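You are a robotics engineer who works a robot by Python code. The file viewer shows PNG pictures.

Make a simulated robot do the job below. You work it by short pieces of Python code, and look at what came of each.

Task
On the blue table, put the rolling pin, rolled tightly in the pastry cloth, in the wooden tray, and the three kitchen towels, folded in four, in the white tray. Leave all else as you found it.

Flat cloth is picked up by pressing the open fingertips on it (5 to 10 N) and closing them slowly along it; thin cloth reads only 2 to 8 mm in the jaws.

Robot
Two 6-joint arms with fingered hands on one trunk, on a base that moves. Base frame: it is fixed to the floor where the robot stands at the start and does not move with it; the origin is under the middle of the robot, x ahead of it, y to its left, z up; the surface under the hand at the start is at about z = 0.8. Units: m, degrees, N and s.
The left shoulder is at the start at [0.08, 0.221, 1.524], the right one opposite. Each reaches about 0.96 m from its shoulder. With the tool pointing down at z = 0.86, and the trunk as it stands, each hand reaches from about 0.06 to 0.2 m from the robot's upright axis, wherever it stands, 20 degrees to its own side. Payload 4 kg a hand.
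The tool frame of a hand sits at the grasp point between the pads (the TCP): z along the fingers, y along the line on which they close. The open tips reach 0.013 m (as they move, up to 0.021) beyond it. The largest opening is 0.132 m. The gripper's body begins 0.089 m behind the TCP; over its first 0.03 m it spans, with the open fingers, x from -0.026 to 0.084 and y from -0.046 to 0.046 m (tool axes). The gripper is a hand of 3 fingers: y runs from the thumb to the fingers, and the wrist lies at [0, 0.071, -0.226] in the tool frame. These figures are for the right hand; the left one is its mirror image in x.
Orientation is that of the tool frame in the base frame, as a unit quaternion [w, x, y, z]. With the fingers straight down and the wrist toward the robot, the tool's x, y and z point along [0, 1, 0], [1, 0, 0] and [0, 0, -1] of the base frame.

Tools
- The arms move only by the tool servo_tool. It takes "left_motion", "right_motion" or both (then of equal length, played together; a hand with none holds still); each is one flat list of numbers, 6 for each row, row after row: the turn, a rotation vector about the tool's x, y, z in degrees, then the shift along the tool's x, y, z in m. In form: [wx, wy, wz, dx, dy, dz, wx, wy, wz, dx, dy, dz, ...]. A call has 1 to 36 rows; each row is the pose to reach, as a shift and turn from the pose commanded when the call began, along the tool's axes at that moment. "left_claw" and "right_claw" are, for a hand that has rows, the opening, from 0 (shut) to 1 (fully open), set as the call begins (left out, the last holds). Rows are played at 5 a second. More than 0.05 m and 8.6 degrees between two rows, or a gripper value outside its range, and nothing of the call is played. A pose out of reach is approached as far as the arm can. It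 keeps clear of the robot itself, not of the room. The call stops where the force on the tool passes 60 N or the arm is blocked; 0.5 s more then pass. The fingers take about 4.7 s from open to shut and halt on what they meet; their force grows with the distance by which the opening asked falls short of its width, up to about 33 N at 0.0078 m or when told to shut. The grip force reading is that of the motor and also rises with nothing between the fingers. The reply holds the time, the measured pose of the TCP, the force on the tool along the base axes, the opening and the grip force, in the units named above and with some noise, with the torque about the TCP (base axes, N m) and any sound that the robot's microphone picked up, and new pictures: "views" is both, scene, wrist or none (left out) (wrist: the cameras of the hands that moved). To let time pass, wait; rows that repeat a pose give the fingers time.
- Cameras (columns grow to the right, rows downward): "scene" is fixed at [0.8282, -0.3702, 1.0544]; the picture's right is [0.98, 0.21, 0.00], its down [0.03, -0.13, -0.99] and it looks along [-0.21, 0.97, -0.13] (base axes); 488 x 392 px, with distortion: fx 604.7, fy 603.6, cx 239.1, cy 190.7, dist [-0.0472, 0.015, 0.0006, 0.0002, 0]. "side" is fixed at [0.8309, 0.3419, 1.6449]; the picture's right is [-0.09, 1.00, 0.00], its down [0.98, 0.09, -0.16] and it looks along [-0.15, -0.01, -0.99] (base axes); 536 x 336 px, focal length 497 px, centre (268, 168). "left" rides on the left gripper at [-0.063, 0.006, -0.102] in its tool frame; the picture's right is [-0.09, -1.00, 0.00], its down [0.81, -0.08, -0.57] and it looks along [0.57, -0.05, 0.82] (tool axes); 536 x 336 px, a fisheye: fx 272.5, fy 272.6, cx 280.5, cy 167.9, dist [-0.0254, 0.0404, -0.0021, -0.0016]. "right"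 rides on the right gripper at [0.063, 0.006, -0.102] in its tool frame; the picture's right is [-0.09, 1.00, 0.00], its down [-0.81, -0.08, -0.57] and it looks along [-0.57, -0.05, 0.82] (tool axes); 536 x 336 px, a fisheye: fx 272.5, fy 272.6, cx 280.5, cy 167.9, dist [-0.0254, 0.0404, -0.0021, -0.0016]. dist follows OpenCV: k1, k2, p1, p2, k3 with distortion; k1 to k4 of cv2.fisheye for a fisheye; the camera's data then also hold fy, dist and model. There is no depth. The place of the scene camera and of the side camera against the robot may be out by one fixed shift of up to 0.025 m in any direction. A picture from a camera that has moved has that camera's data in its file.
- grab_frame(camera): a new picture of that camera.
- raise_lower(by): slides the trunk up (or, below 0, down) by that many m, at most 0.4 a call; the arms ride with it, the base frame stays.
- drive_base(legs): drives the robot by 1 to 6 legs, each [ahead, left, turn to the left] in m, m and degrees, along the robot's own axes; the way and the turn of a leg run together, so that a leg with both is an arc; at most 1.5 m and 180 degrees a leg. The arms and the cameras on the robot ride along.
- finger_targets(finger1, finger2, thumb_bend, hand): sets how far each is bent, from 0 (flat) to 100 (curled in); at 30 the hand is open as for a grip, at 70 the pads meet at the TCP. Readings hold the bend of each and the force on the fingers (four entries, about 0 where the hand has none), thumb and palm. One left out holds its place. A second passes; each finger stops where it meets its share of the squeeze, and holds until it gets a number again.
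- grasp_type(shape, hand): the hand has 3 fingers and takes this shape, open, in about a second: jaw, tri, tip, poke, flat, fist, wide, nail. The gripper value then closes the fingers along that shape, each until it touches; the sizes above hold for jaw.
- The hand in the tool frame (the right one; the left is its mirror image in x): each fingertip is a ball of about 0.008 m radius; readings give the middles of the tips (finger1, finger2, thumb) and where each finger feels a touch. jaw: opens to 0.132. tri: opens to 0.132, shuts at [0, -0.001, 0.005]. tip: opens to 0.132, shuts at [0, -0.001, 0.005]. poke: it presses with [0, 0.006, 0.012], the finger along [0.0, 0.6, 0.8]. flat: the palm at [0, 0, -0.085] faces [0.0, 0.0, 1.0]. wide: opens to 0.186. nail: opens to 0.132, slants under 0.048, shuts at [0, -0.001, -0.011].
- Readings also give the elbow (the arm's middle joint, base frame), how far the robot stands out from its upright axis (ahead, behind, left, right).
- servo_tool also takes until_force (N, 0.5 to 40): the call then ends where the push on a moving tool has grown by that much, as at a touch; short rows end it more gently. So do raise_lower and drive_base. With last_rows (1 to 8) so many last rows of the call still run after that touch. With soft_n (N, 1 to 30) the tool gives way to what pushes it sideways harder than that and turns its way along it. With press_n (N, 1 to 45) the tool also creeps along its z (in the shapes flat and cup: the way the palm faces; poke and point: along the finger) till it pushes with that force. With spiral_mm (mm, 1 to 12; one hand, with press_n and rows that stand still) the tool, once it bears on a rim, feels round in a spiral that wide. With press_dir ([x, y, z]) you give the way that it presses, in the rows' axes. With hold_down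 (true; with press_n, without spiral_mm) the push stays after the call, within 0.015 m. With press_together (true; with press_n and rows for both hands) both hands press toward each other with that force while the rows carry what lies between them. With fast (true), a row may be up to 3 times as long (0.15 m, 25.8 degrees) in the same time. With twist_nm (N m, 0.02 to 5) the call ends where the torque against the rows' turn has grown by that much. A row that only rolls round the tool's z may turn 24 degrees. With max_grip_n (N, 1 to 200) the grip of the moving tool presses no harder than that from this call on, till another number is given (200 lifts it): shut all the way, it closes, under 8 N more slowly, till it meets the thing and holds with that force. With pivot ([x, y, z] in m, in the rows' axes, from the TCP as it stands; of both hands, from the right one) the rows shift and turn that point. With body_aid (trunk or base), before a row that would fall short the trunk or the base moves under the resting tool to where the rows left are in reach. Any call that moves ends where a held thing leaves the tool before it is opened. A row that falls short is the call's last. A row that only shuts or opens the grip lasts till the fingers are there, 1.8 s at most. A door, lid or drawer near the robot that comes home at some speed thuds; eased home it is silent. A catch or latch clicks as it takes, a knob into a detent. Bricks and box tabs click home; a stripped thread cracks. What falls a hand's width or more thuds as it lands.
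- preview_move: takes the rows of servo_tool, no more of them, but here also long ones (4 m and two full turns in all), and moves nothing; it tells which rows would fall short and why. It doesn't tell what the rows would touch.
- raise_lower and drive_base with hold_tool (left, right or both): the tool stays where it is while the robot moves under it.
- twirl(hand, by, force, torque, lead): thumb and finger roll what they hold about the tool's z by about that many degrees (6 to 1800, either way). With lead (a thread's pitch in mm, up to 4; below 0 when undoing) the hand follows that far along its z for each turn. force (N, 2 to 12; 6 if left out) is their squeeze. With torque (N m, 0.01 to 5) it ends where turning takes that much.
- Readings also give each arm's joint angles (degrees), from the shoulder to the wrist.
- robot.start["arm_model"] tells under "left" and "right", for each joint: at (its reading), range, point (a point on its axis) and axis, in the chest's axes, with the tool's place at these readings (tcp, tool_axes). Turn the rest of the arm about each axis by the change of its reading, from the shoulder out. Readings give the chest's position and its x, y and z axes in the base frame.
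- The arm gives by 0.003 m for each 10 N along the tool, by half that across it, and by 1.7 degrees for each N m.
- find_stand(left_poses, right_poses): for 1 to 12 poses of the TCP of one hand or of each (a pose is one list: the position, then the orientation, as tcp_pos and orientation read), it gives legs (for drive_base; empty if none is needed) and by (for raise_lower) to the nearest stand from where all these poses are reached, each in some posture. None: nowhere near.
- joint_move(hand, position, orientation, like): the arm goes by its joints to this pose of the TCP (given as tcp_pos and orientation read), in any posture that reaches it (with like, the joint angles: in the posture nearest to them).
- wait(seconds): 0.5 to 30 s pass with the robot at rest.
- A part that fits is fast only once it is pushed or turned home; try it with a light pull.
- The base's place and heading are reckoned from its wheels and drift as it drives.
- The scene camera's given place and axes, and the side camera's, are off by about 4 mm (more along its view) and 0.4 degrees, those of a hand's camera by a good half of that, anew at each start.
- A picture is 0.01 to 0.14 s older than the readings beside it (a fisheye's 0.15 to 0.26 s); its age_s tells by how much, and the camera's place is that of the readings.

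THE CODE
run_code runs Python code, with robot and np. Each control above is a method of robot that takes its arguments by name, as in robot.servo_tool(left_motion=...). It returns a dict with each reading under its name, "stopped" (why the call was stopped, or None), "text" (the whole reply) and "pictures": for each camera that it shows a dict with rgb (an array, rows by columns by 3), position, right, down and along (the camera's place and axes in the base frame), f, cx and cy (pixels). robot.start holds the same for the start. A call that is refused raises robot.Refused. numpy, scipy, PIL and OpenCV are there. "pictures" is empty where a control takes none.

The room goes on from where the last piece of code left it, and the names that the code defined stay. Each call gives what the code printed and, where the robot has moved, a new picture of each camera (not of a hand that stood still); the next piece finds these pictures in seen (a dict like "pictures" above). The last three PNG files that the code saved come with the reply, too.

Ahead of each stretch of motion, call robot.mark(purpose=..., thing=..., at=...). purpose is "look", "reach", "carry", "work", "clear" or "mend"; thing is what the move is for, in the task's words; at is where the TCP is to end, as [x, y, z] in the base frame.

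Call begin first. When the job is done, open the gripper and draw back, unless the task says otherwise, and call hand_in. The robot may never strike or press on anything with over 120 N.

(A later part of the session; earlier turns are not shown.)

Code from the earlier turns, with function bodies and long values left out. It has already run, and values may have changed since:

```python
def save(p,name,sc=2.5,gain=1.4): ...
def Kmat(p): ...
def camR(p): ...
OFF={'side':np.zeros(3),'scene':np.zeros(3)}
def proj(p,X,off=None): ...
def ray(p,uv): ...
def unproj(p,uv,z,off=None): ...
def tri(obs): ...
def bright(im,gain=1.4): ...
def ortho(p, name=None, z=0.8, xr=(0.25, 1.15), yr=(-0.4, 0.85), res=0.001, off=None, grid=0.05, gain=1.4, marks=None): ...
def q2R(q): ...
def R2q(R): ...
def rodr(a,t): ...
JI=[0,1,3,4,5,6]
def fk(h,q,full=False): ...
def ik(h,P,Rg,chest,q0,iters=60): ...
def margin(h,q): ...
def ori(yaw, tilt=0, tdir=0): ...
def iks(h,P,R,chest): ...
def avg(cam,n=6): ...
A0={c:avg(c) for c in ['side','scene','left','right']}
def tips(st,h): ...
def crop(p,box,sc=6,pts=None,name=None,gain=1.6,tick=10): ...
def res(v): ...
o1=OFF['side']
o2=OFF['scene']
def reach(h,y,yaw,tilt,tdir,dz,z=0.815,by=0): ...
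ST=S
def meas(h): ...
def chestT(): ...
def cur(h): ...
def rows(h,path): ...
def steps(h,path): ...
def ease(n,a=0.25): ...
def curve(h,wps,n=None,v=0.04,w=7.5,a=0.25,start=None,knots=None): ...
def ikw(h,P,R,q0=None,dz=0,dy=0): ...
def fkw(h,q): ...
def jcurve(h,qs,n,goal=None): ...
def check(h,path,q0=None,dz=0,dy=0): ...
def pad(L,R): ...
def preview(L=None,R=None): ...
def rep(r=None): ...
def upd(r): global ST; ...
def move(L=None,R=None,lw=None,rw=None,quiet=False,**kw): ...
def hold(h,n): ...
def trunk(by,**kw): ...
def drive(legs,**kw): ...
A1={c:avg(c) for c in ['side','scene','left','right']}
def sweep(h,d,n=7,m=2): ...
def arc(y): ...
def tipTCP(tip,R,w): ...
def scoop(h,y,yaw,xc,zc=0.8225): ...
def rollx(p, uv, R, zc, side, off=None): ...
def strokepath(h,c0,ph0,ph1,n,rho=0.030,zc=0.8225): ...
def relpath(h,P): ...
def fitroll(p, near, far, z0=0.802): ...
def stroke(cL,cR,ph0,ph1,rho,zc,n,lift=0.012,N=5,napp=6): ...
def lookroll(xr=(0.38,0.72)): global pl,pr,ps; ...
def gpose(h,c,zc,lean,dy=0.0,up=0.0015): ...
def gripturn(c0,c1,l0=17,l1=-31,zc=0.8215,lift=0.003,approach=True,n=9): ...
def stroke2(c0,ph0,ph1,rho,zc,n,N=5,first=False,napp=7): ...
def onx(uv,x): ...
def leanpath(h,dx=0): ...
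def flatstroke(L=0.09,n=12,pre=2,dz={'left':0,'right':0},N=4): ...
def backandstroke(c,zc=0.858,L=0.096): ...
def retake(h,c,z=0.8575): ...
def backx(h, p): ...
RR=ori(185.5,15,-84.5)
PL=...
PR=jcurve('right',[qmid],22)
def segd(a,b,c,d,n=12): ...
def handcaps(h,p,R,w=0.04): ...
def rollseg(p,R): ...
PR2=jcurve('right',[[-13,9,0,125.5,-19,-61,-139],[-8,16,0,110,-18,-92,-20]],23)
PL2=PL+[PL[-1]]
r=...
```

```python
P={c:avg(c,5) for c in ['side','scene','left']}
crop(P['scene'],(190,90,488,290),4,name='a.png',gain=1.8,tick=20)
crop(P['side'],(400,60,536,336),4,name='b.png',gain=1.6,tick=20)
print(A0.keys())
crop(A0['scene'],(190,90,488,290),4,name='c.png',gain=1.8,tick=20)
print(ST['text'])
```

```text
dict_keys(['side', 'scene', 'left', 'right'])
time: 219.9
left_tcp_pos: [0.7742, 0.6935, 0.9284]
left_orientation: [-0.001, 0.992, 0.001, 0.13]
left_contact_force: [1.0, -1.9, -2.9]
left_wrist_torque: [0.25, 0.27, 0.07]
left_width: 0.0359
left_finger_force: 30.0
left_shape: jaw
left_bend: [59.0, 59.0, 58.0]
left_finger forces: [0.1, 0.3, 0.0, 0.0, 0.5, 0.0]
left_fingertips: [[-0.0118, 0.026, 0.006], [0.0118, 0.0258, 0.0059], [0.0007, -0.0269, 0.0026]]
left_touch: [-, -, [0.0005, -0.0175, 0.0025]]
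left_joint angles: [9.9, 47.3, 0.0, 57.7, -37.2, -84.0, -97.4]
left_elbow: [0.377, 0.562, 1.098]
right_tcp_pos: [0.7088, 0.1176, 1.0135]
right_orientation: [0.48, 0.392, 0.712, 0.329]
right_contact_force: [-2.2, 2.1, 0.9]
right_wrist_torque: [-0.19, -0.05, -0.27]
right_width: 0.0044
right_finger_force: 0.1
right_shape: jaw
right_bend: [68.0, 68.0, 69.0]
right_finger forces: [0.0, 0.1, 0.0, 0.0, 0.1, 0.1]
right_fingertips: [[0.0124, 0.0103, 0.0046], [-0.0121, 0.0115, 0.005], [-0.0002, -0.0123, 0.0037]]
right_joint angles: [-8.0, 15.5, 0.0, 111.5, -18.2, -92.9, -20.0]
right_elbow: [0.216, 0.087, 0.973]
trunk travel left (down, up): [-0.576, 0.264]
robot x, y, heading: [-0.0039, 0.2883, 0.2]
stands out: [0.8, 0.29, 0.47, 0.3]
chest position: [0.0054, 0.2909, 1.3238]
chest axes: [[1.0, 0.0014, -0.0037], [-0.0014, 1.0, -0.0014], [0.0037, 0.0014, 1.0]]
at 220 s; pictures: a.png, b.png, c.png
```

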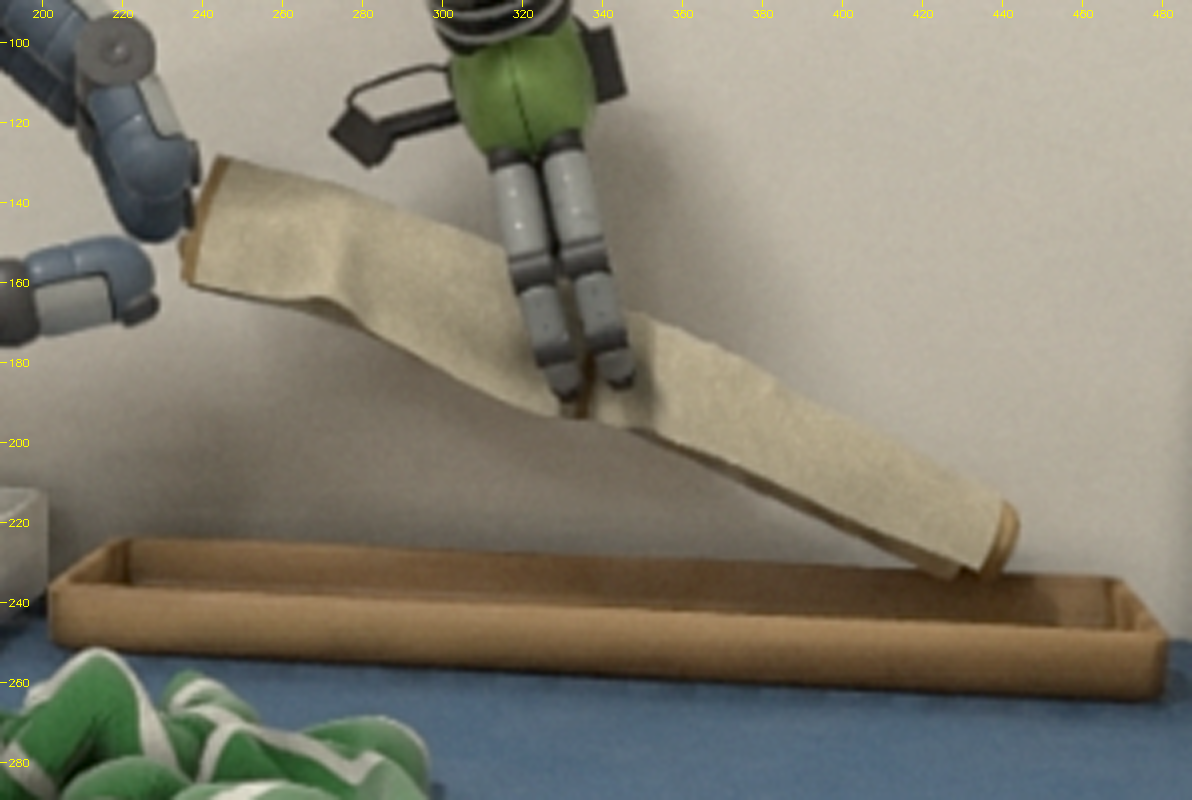

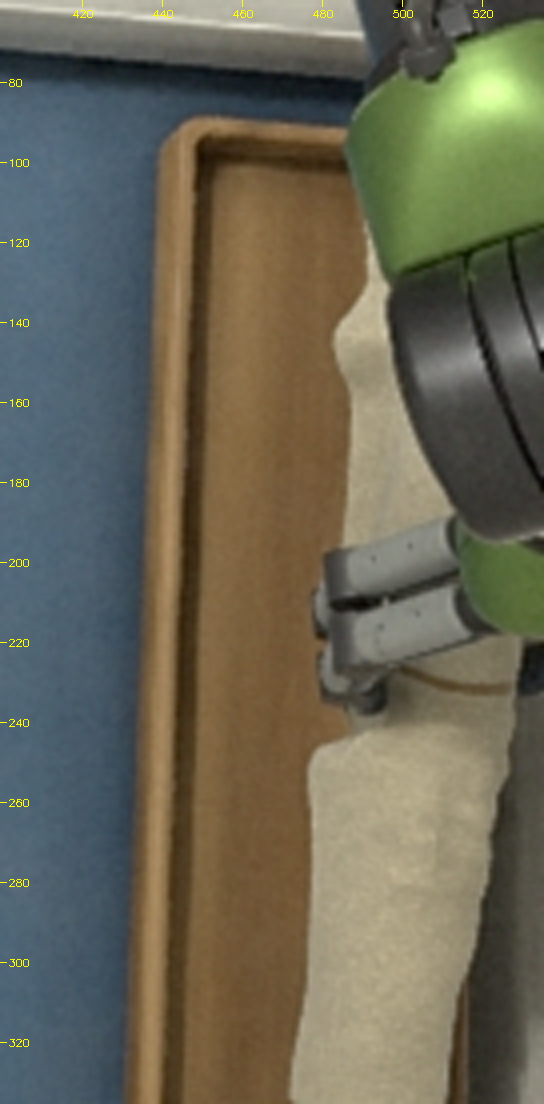

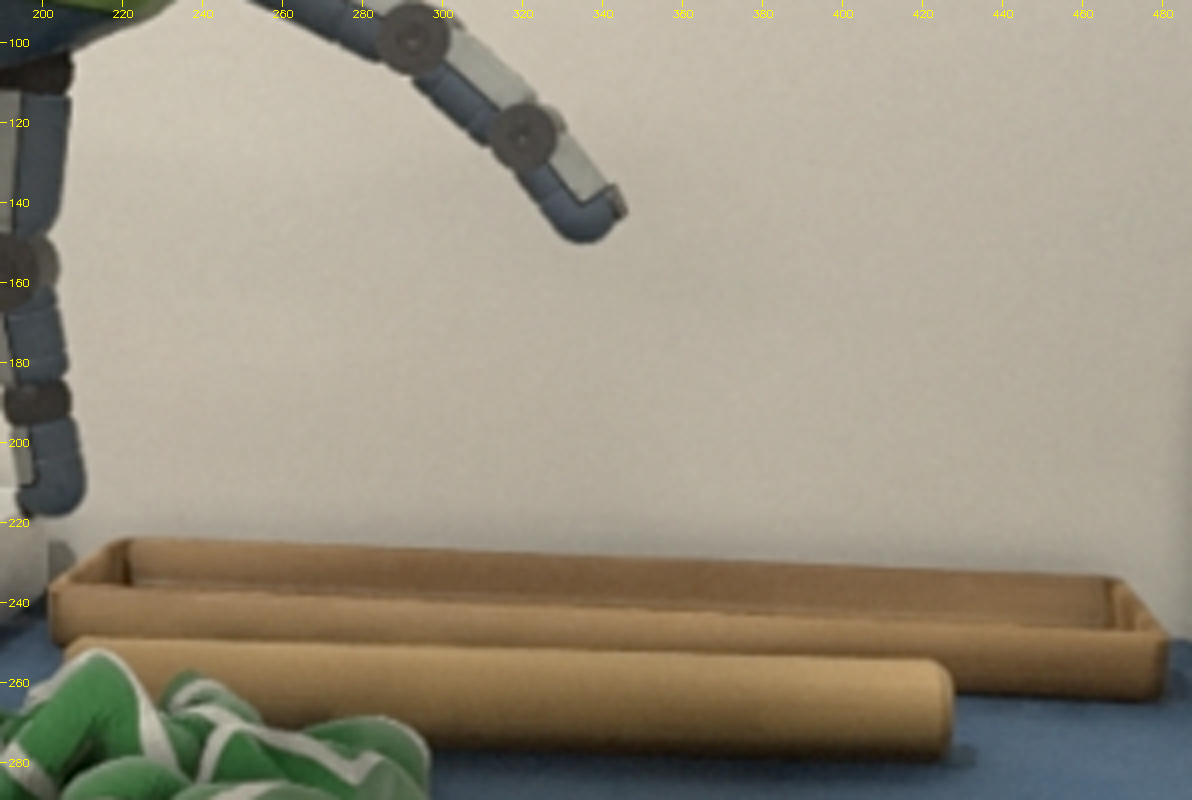

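```python
tl=tips(ST,'left'); tr=tips(ST,'right')
print(np.round(tl,4))
crop(P['scene'],(300,150,370,210),12,pts=proj(P['scene'],np.array(tl),o2),name='a.png',gain=1.8,tick=10)
crop(P['side'],(460,180,536,250),12,pts=proj(P['side'],np.array(tl),o1),name='b.png',gain=1.6,tick=10)
crop(P['side'],(55,90,125,150),12,pts=proj(P['side'],np.array(tr),o1),name='c.png',gain=1.6,tick=10)
def unprojy(p,uv,y,off):
    a=unproj(p,uv,0.8,off); c=np.array(p['position'])+off
    a=np.array(a).ravel(); d=a-c
    return c+d*(y-c[1])/d[1]
```

```text
[[0.7644 0.6675 0.9195]
 [0.7872 0.6677 0.9257]
 [0.7755 0.7204 0.9261]]
at 220 s; pictures: a.png, b.png, c.png
```

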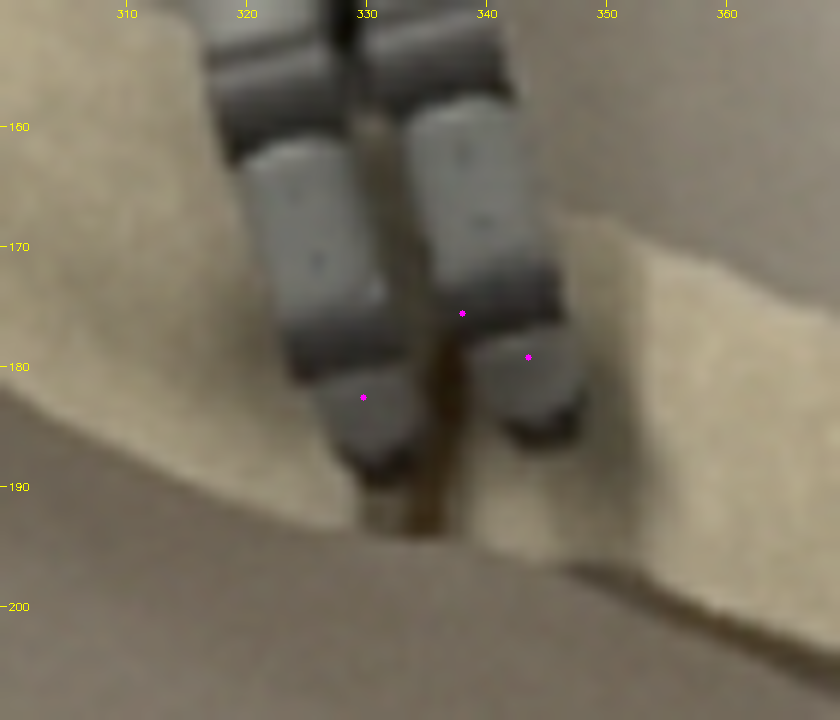

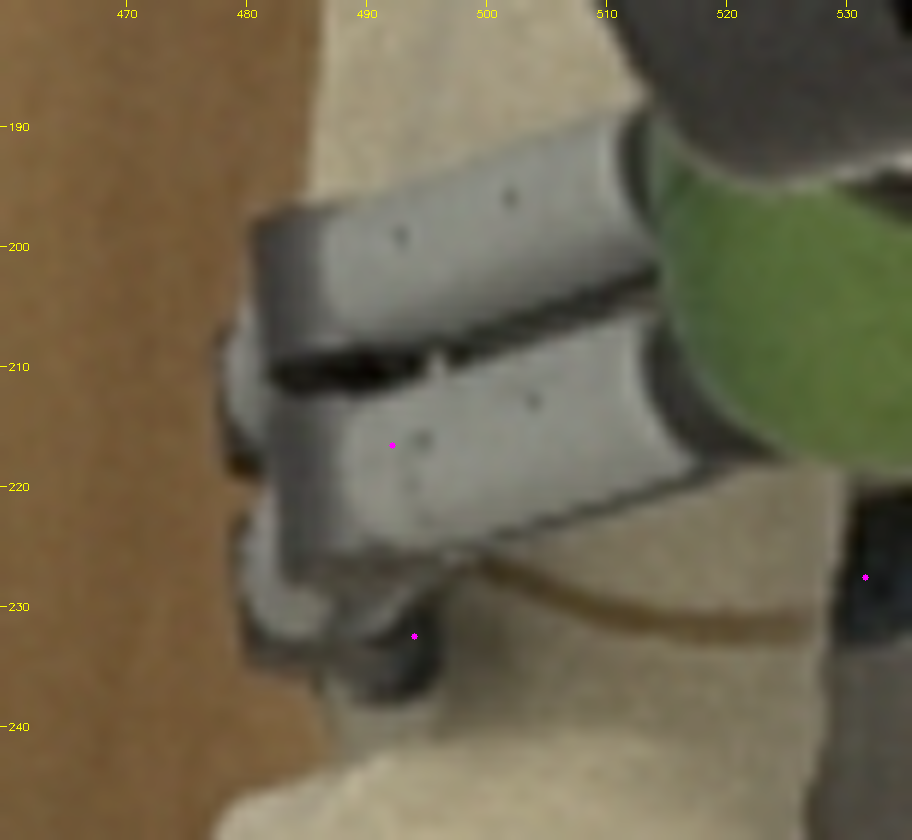

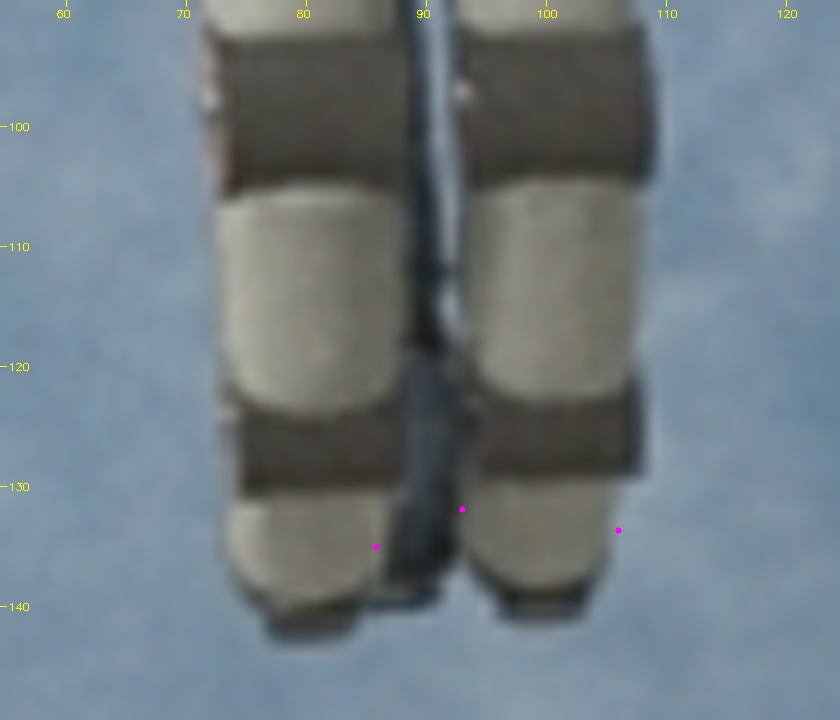

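```python
o1_0=np.array(o1).copy(); o2_0=np.array(o2).copy()
DO=np.array([-0.001,0.006,0])
o1=o1_0+DO; o2=o2_0+DO; OFF['side']=o1; OFF['scene']=o2
def unprojy(p,uv,y,off):
    d=ray(p,uv)[0]; c=np.array(p['position'])+off
    return c+d*(y-c[1])/d[1]
for n,uv in dict(far=(439.5,224.5),farlow=(436,234),farlow2=(427,234),near=(240.5,144.5),neartop=(245,129)).items():
    print(n,[unprojy(P['scene'],uv,y,o2).round(3) for y in (0.68,0.70)])
for uv,z in [((476,330),0.87),((511,330),0.87),((477,260),0.91),((524,260),0.91),((486,180),0.96),((491,125),0.99)]:
    print(uv,unproj(P['side'],uv,z,o1).round(3))
for uv in [(449,98),(441,330),(515,330)]: print(unproj(P['side'],uv,0.83,o1).round(3))
save(P['left'],'a.png',2,1.8)
```

```text
far [array([0.945, 0.68 , 0.853]), array([0.948, 0.7  , 0.85 ])]
farlow [array([0.94 , 0.68 , 0.837]), array([0.943, 0.7  , 0.833])]
farlow2 [array([0.926, 0.68 , 0.836]), array([0.928, 0.7  , 0.832])]
near [array([0.608, 0.68 , 0.982]), array([0.603, 0.7  , 0.981])]
neartop [array([0.616, 0.68 , 1.009]), array([0.612, 0.7  , 1.008])]
(476, 330) [[0.928 0.675 0.87 ]]
(511, 330) [[0.923 0.727 0.87 ]]
(477, 260) [[0.826 0.657 0.91 ]]
(524, 260) [[0.82  0.724 0.91 ]]
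(486, 180) [[0.718 0.646 0.96 ]]
(491, 125) [[0.649 0.638 0.99 ]]
[[0.563 0.637 0.83 ]]
[[0.938 0.637 0.83 ]]
[[0.928 0.752 0.83 ]]
at 220 s; pictures: a.png
```

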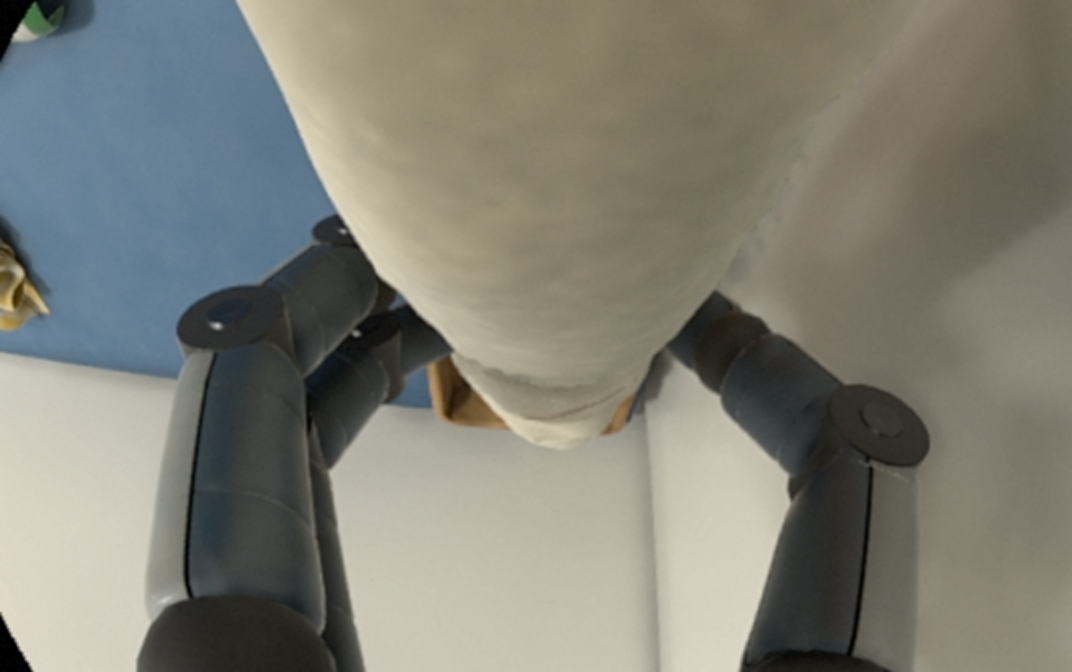

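```python
def armcaps(h,q,w=0.04,dz=0,dxy=(0,0)):
    c,A=chestT(); c=c+[dxy[0],dxy[1],dz]
    p,R,pts,axs=fk(h,q,True); W=[c+A@x for x in pts]
    return [(W[1],W[2],0.06),(W[2],W[3],0.055),(W[3],W[4],0.045)]+handcaps(h,c+A@p,A@R,w)
def clear2(ql,qr,w=0.04,dz=0,dxy=(0,0)):
    return min(segd(a,b,c,d)-r-s for a,b,r in armcaps('left',ql,w,dz,dxy) for c,d,s in armcaps('right',qr,w,dz,dxy))
def solve(h,p,R,dz=0,dxy=(0,0),j7=None):
    c,A=chestT(); c=c+[dxy[0],dxy[1],dz]; best=None
    for s7 in ([j7] if j7 is not None else [-120,-40,40,120]):
        q,e=ik(h,A.T@(np.array(p)-c),A.T@R,np.zeros(3),[0,25,0,85,0,-85,s7])
        sc=(e>0.002,e if e>0.002 else -margin(h,q))
        if best is None or sc<best[0]: best=(sc,q,e)
    return best[1],best[2]
def pair(name,pl,Rl,pr,Rr,dz=0,dxy=(0,0),w=0.04):
    ql,el=solve('left',pl,Rl,dz,dxy); qr,er=solve('right',pr,Rr,dz,dxy)
    ymax=max(max(a[1],b[1])+r for a,b,r in armcaps('left',ql,w,dz,dxy))
    print('%-10s L e%.3f m%3.0f %s | R e%.3f m%3.0f %s | clr %.3f ymax %.3f'%(name,el,margin('left',ql),np.round(ql[JI]).astype(int),er,margin('right',qr),np.round(qr[JI]).astype(int),clear2(ql,qr,w,dz,dxy),ymax))
    return ql,qr
for yl,yr in [(90,-90),(135,-135),(-135,-135),(-90,-90)]:
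    print('yaws',yl,yr)
    for nm,pl,pr,t in [('g near',(0.555,0.405,0.815),(0.575,0.265,0.815),0),('g far',(0.72,0.44,0.815),(0.725,0.275,0.815),0),('red far',(0.48,0.45,0.815),(0.46,0.275,0.815),0),('y near',(0.795,0.265,0.815),(0.785,0.13,0.815),0),('y near15',(0.795,0.265,0.815),(0.785,0.13,0.815),15),
        ('hang',(0.74,0.53,1.18),(0.74,0.2,1.18),50),('mid',(0.56,0.53,1.0),(0.56,0.2,1.0),25),('end',(0.74,0.53,0.82),(0.74,0.2,0.82),10),('centre',(0.58,0.37,0.815),(0.73,0.37,0.815),0),('tray1',(0.33,0.70,1.0),(0.48,0.70,1.0),0),('tray2',(0.33,0.53,0.84),(0.48,0.53,0.84),0)]:
        pair(nm,pl,ori(yl,t,0),pr,ori(yr,t,0))
```

```text
yaws 90 -90
g near     L e0.000 m 14 [  -4   16   92   41 -101  105] | R e0.000 m 22 [-14  21  84  39 -93 111] | clr 0.017 ymax 0.570
g far      L e0.000 m 27 [  0  47  40  40 -88  88] | R e0.000 m 22 [-12  55  24  41 -74  92] | clr 0.037 ymax 0.570
red far    L e0.000 m  8 [   1    5  107   42 -107  103] | R e0.000 m 21 [-20   5 106  37 -94 118] | clr 0.050 ymax 0.572
y near     L e0.070 m  0 [-14  68   2  40 -64  89] | R e0.041 m  0 [  1  67   2  40 -73  76] | clr 0.037 ymax 0.570
y near15   L e0.022 m 23 [-15  55  25  39 -60  86] | R e0.000 m 31 [  1  50  33  42 -74  75] | clr 0.017 ymax 0.570
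hang       L e0.000 m 16 [ 10  40 105  48 -99  90] | R e0.000 m 22 [ -7  40 106  34 -93  97] | clr 0.202 ymax 0.649
mid        L e0.000 m  1 [  13   16  122   50 -114   99] | R e0.000 m 11 [  -9   15  124   37 -104  111] | clr 0.202 ymax 0.649
end        L e0.000 m 27 [  8  43  47  41 -88  78] | R e0.000 m 35 [ -6  42  49  40 -80  89] | clr 0.202 ymax 0.649
centre     L e0.000 m 18 [ -8  20  85  40 -97 106] | R e0.027 m 23 [-19  56  25  39 -69 100] | clr -0.001 ymax 0.570
tray1      L e0.243 m  0 [  52   22  127   95 -115  127] | R e0.000 m 28 [-54  62  43  23 -71 144] | clr -0.021 ymax 0.862
tray2      L e0.042 m  0 [  20  -15  131   46 -115   93] | R e0.000 m 38 [-44  30  75  28 -76 134] | clr 0.004 ymax 0.650
yaws 135 -135
g near     L e0.000 m 28 [ -7   9 101  24 -78 144] | R e0.000 m 19 [-18  15  93  18 -72 153] | clr 0.044 ymax 0.570
g far      L e0.000 m 39 [ -2  35  62  28 -68 133] | R e0.000 m 28 [-15  40  52  22 -59 144] | clr 0.066 ymax 0.570
red far    L e0.000 m 32 [ -2  -3 115  26 -82 140] | R e0.000 m 11 [-25  -1 113  13 -74 161] | clr 0.078 ymax 0.570
y near     L e0.030 m 26 [-16  54  28  22 -47 143] | R e0.000 m 27 [ -1  53  29  33 -55 123] | clr 0.052 ymax 0.570
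y near15   L e0.000 m 32 [-18  48  34  25 -35 135] | R e0.000 m 52 [ -1  37  55  35 -51 120] | clr 0.037 ymax 0.570
hang       L e0.000 m 34 [  9  33 113  38 -70 126] | R e0.000 m 35 [-10  33 112  19 -65 136] | clr 0.231 ymax 0.628
mid        L e0.000 m 17 [ 11   8 130  36 -87 132] | R e0.000 m 18 [-13   8 129  16 -79 147] | clr 0.231 ymax 0.628
end        L e0.000 m 50 [  7  32  65  35 -65 119] | R e0.000 m 38 [ -8  32  65  26 -57 134] | clr 0.231 ymax 0.628
centre     L e0.000 m 25 [-11  13  95  22 -75 147] | R e0.000 m 23 [-23  51  33  19 -47 149] | clr -0.002 ymax 0.570
tray1      L e0.112 m  0 [  51   10  139   62 -115  135] | R e0.000 m  6 [ -59   59   48  -10  -68 -166] | clr -0.004 ymax 0.804
tray2      L e0.000 m 10 [ 19 -24 137  35 -93 124] | R e0.015 m  0 [ -50   27   80   -3  -67 -172] | clr 0.017 ymax 0.628
yaws -135 -135
g near     L e0.000 m 25 [ -20   12   97  -36  -90 -121] | R e0.000 m 19 [-18  15  93  18 -72 153] | clr 0.021 ymax 0.570
g far      L e0.000 m 42 [ -12   38   57  -34  -73 -120] | R e0.000 m 28 [-15  40  52  22 -59 144] | clr 0.034 ymax 0.570
red far    L e0.000 m 24 [ -18    0  112  -35  -91 -125] | R e0.000 m 11 [-25  -1 113  13 -74 161] | clr 0.035 ymax 0.570
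y near     L e0.063 m  0 [-24  68   2 -40 -59 -94] | R e0.000 m 27 [ -1  53  29  33 -55 123] | clr 0.055 ymax 0.570
y near15   L e0.023 m 23 [-26  54  25 -50 -60 -87] | R e0.000 m 52 [ -1  37  55  35 -51 120] | clr 0.022 ymax 0.570
hang       L e0.000 m 34 [  -4   32  113  -33  -69 -129] | R e0.000 m 35 [-10  33 112  19 -65 136] | clr 0.189 ymax 0.594
mid        L e0.000 m 16 [  -5    7  131  -31  -85 -136] | R e0.000 m 18 [-13   8 129  16 -79 147] | clr 0.189 ymax 0.594
end        L e0.000 m 49 [  -3   32   66  -33  -63 -123] | R e0.000 m 38 [ -8  32  65  26 -57 134] | clr 0.189 ymax 0.594
centre     L e0.000 m 26 [ -23   18   89  -37  -89 -117] | R e0.000 m 23 [-23  51  33  19 -47 149] | clr -0.033 ymax 0.570
tray1      L e0.020 m  0 [  35    0  147   -7 -110 -172] | R e0.000 m  6 [ -59   59   48  -10  -68 -166] | clr 0.019 ymax 0.765
tray2      L e0.000 m  9 [  -9  -26  138  -31  -87 -132] | R e0.015 m  0 [ -50   27   80   -3  -67 -172] | clr 0.017 ymax 0.594
yaws -90 -90
g near     L e0.000 m  0 [ -20   21   85  -42 -115  -85] | R e0.000 m 22 [-14  21  84  39 -93 111] | clr -0.020 ymax 0.570
g far      L e0.000 m 24 [-12  53  28 -39 -91 -75] | R e0.000 m 22 [-12  55  24  41 -74  92] | clr 0.002 ymax 0.570
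red far    L e0.012 m  0 [ -18    8  103  -43 -115  -90] | R e0.000 m 21 [-20   5 106  37 -94 118] | clr 0.013 ymax 0.570
y near     L e0.102 m 16 [-24  56  30 -33 -99 -67] | R e0.041 m  0 [  1  67   2  40 -73  76] | clr 0.038 ymax 0.570
y near15   L e0.059 m 26 [-26  53  31 -40 -89 -57] | R e0.000 m 31 [  1  50  33  42 -74  75] | clr 0.027 ymax 0.570
hang       L e0.000 m 18 [ -6  40 107 -45 -97 -92] | R e0.000 m 22 [ -7  40 106  34 -93  97] | clr 0.164 ymax 0.594
mid        L e0.000 m  3 [  -8   15  124  -47 -112 -102] | R e0.000 m 11 [  -9   15  124   37 -104  111] | clr 0.164 ymax 0.594
end        L e0.000 m 29 [ -5  42  49 -41 -86 -81] | R e0.000 m 35 [ -6  42  49  40 -80  89] | clr 0.164 ymax 0.594
centre     L e0.000 m  1 [ -23   26   76  -40 -114  -80] | R e0.027 m 23 [-19  56  25  39 -69 100] | clr -0.036 ymax 0.570
tray1      L e0.036 m  0 [  25    5  144  -43 -115 -147] | R e0.000 m 28 [-54  62  43  23 -71 144] | clr 0.031 ymax 0.779
tray2      L e0.008 m  0 [ -12  -16  132  -45 -115  -99] | R e0.000 m 38 [-44  30  75  28 -76 134] | clr 0.015 ymax 0.595
at 220 s; pictures: none, as the robot has not moved
```

```python
RT2=ori(-92,19,0)
PLa=curve('left',[((0.776,0.689,0.852),RT2)],n=10)
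print(check('left',PLa))
robot.mark(purpose='carry',thing='rolling pin rolled in the pastry cloth',at=[0.776,0.689,0.828])
r=move(PLa)
if not r['stopped']:
    r=move([(np.array([0.776,0.689,0.852-0.004*(i+1)]),RT2) for i in range(8)],until_force=6)
P={c:avg(c,4) for c in ['side','scene','left']}
crop(P['scene'],(190,120,488,290),4,name='a.png',gain=1.8,tick=20)
crop(P['side'],(400,60,536,336),4,name='b.png',gain=1.6,tick=20)
save(P['left'],'c.png',2,1.8)
```

```text
err 0.0001 margin 32 q [10, 44, 0, 50, -38, -71, -90]
t 222.3 stopped: None chest [0.005, 0.29, 1.324]
  left [0.7757, 0.6878, 0.8521] F [0.6, -1.3, -2.2] w 0.0361 grip 30.0 q [10, 42, 0, 53, -38, -72, -90]
  right [0.7088, 0.1166, 1.0133] F [-2.1, 2.6, 0.9] w 0.0044 grip 0.1 q [-8, 16, 0, 111, -18, -93, -20]
t 224.8 stopped: stopped in row 8 (left hand): the force on the tool changed by as much as was asked; the commanded pose now lies on the row's line, as far along as the tool got chest [0.005, 0.29, 1.324]
  left [0.7766, 0.6886, 0.8259] F [1.5, -2.3, -0.8] w 0.0363 grip 30.1 q [10, 43, 0, 48, -39, -68, -87]
  right [0.7089, 0.1165, 1.0133] F [-2.9, 2.3, 0.9] w 0.0044 grip 0.1 q [-8, 16, 0, 111, -18, -93, -20]
at 225 s; pictures: scene, left, side, a.png, b.png, c.png
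```

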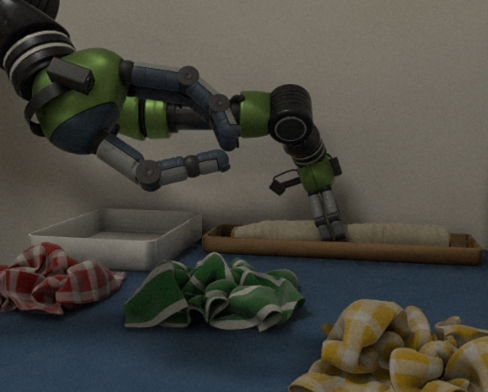

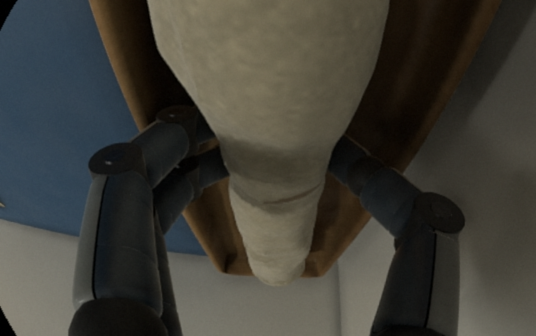

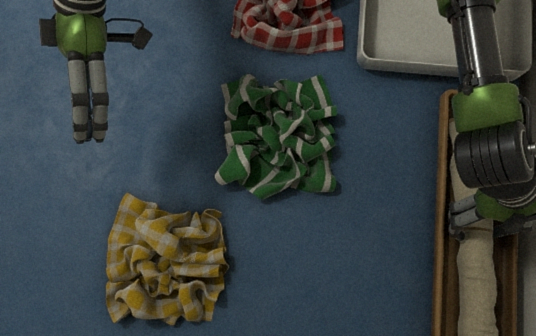

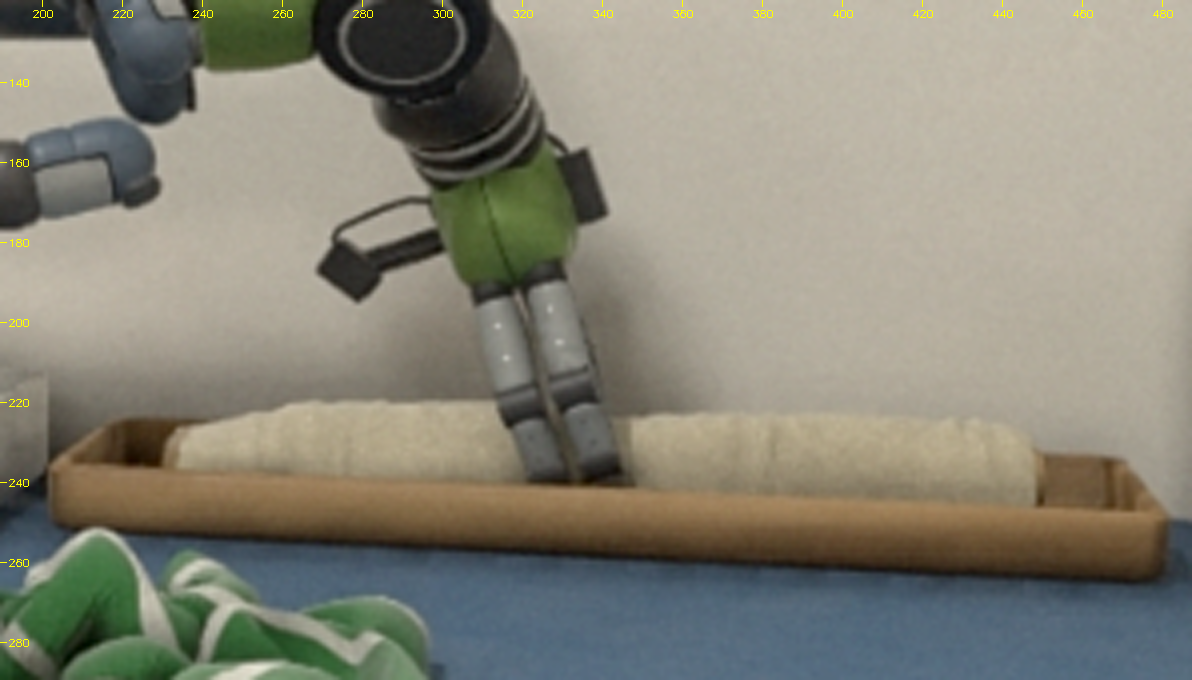

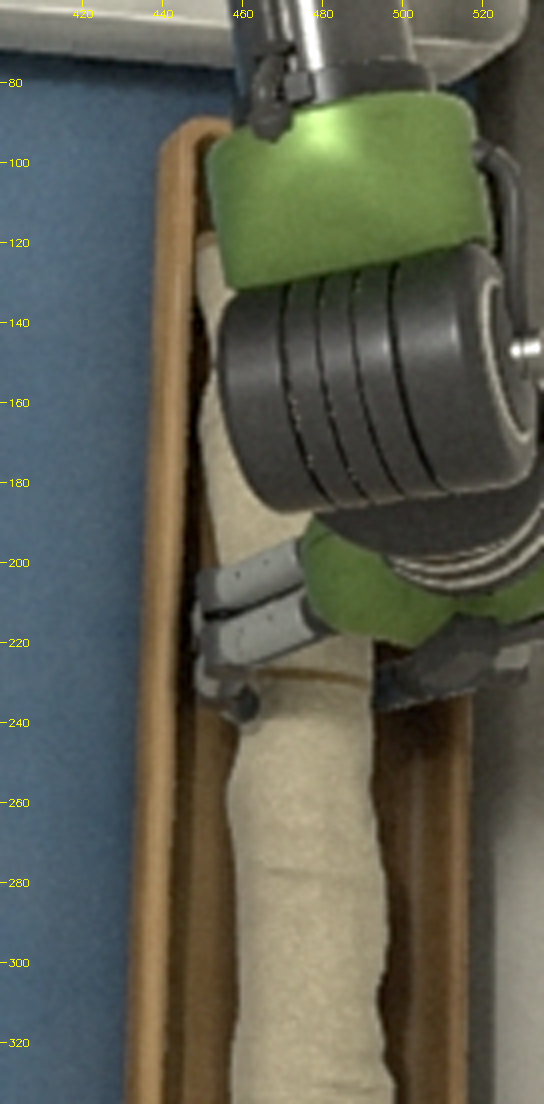

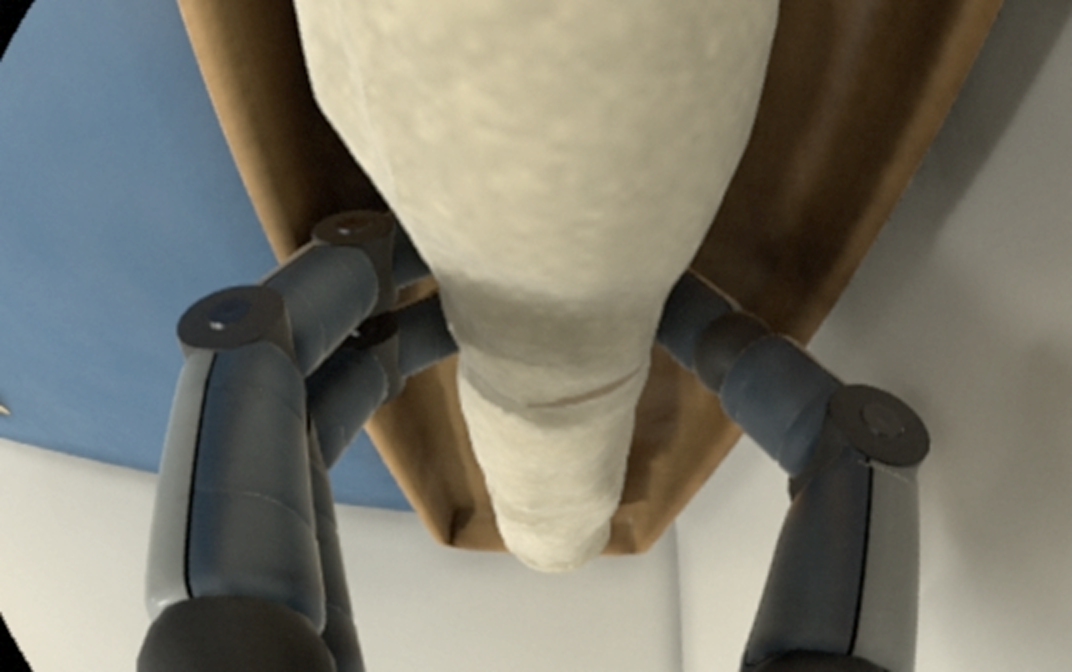

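```python
P={c:avg(c,8) for c in ['side','scene']}
ortho(P['side'],'a.png',z=0.805,xr=(0.48,0.80),yr=(0.20,0.52),res=0.0003,off=o1,grid=0.02,gain=1.8)
crop(P['scene'],(110,235,320,345),5,name='b.png',gain=2.2,tick=10)
print(A1.keys())
```

```text
dict_keys(['side', 'scene', 'left', 'right'])
at 225 s; pictures: a.png, b.png
```

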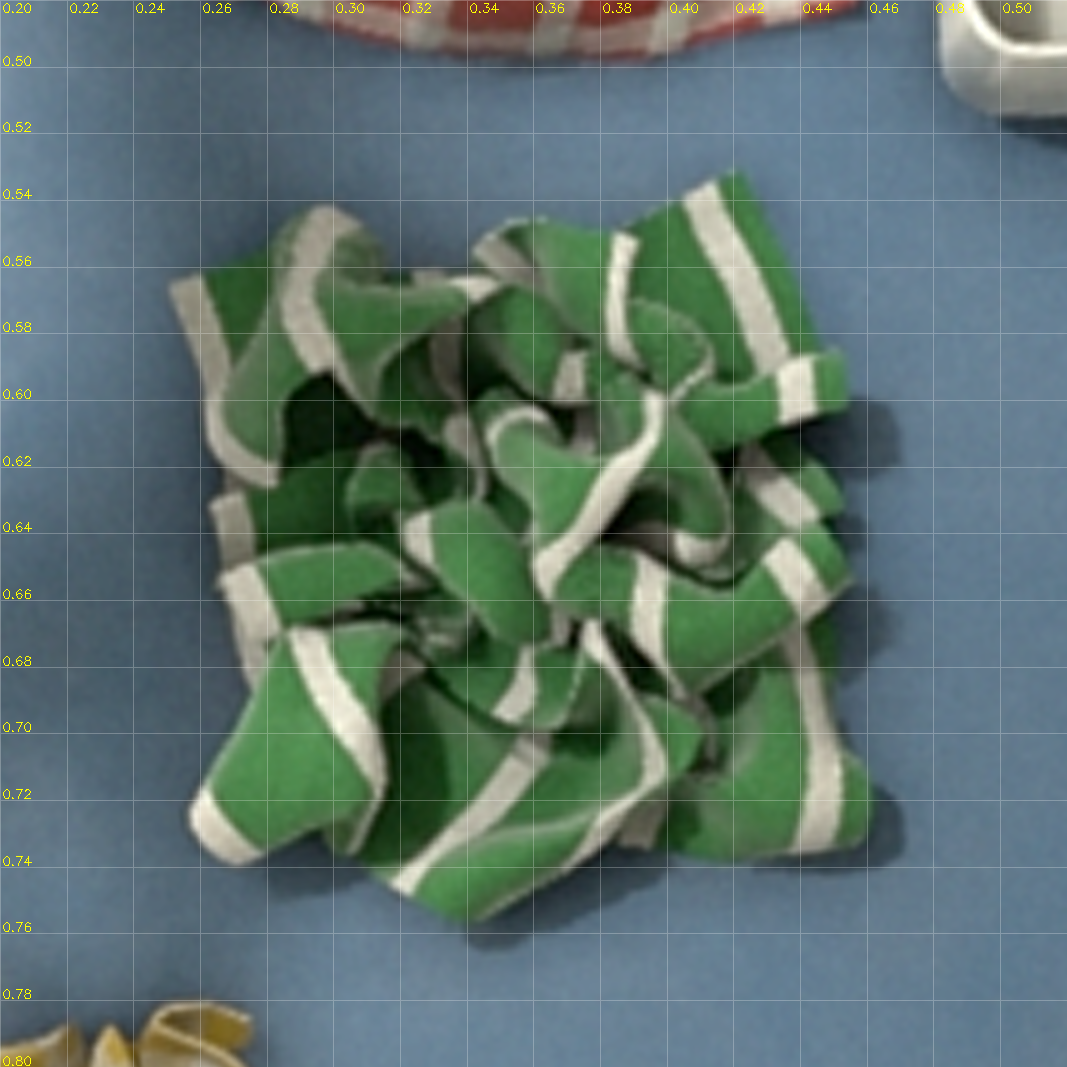

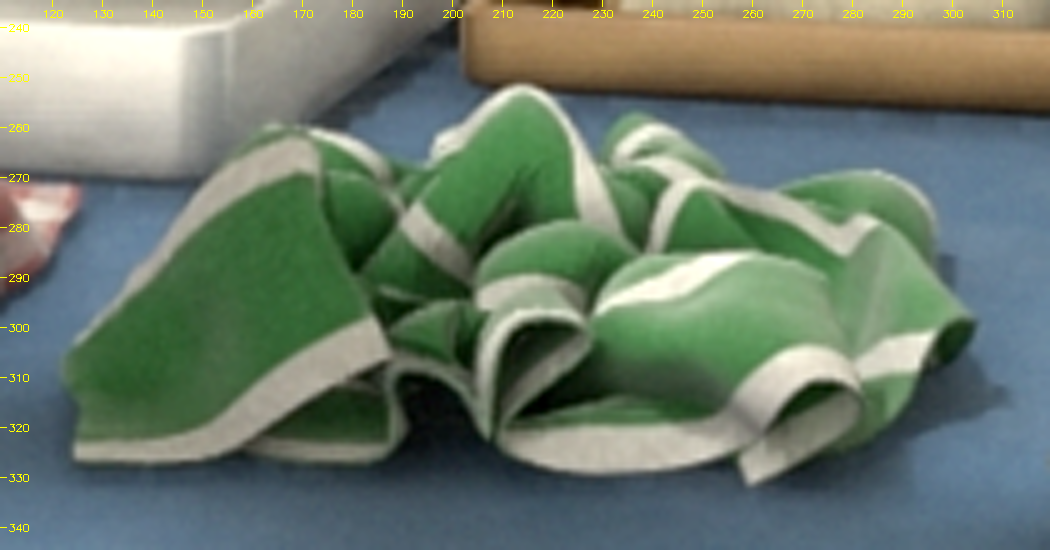

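```python
def U(a): a=np.radians(a); return np.array([np.cos(a),np.sin(a),0.])
Z=np.array([0,0,1.])
hl=(np.array([0.545,0.416,0.885]),ori(155,8,-25)); hr=(np.array([0.568,0.258,0.885]),ori(-120,8,60))
ql,qr=pair('hover',*hl,*hr,w=0.006)
pair('land',hl[0]-0.07*Z,hl[1],hr[0]-0.07*Z,hr[1],w=0.034)
p,R=cur('left')
PLb=[(p,R)]*3+curve('left',[(p+[-0.012,-0.002,0.05],R),(p+[-0.03,-0.015,0.10],R)],n=7)
q0=np.array(ST['right_joint angles']); 
qm=q0+(qr-q0)*0.30; qm[3]+=2
PRb=jcurve('right',[qm],10)
print(steps('right',PRb),PRb[-1][0].round(3),check('left',PLb))
robot.mark(purpose='clear',thing='rolling pin rolled in the pastry cloth',at=PLb[-1][0].round(3).tolist())
r=move(PLb,PRb,lw=0.056)
P={c:avg(c,4) for c in ['side','scene','left']}
crop(P['scene'],(190,120,488,290),4,name='a.png',gain=1.8,tick=20)
crop(P['side'],(400,60,536,336),4,name='b.png',gain=1.6,tick=20)
save(P['left'],'c.png',2,1.8)
```

```text
hover      L e0.000 m  7 [ -8   4 117  13 -75 165] | R e0.000 m 32 [-13  14 104  33 -82 140] | clr 0.094 ymax 0.569
land       L e0.000 m 10 [ -8   1 109  14 -64 162] | R e0.000 m 39 [-13  11  96  34 -73 133] | clr 0.078 ymax 0.569
(np.float64(0.0031838891073383445), np.float64(5.53631499681736)) [0.706 0.119 1.018] err 0.0000 margin 31 q [9, 39, 0, 72, -36, -84, -99]
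t 228.0 stopped: None chest [0.005, 0.29, 1.324]
  left [0.7458, 0.6742, 0.9259] F [0.5, -2.5, -1.3] w 0.0564 grip 0.2 q [9, 38, 0, 73, -36, -85, -100]
  right [0.7058, 0.1195, 1.0179] F [-2.9, 2.3, 1.0] w 0.0044 grip 0.0 q [-9, 15, 0, 112, -3, -90, 28]
at 228 s; pictures: scene, right, left, side, a.png, b.png, c.png
```

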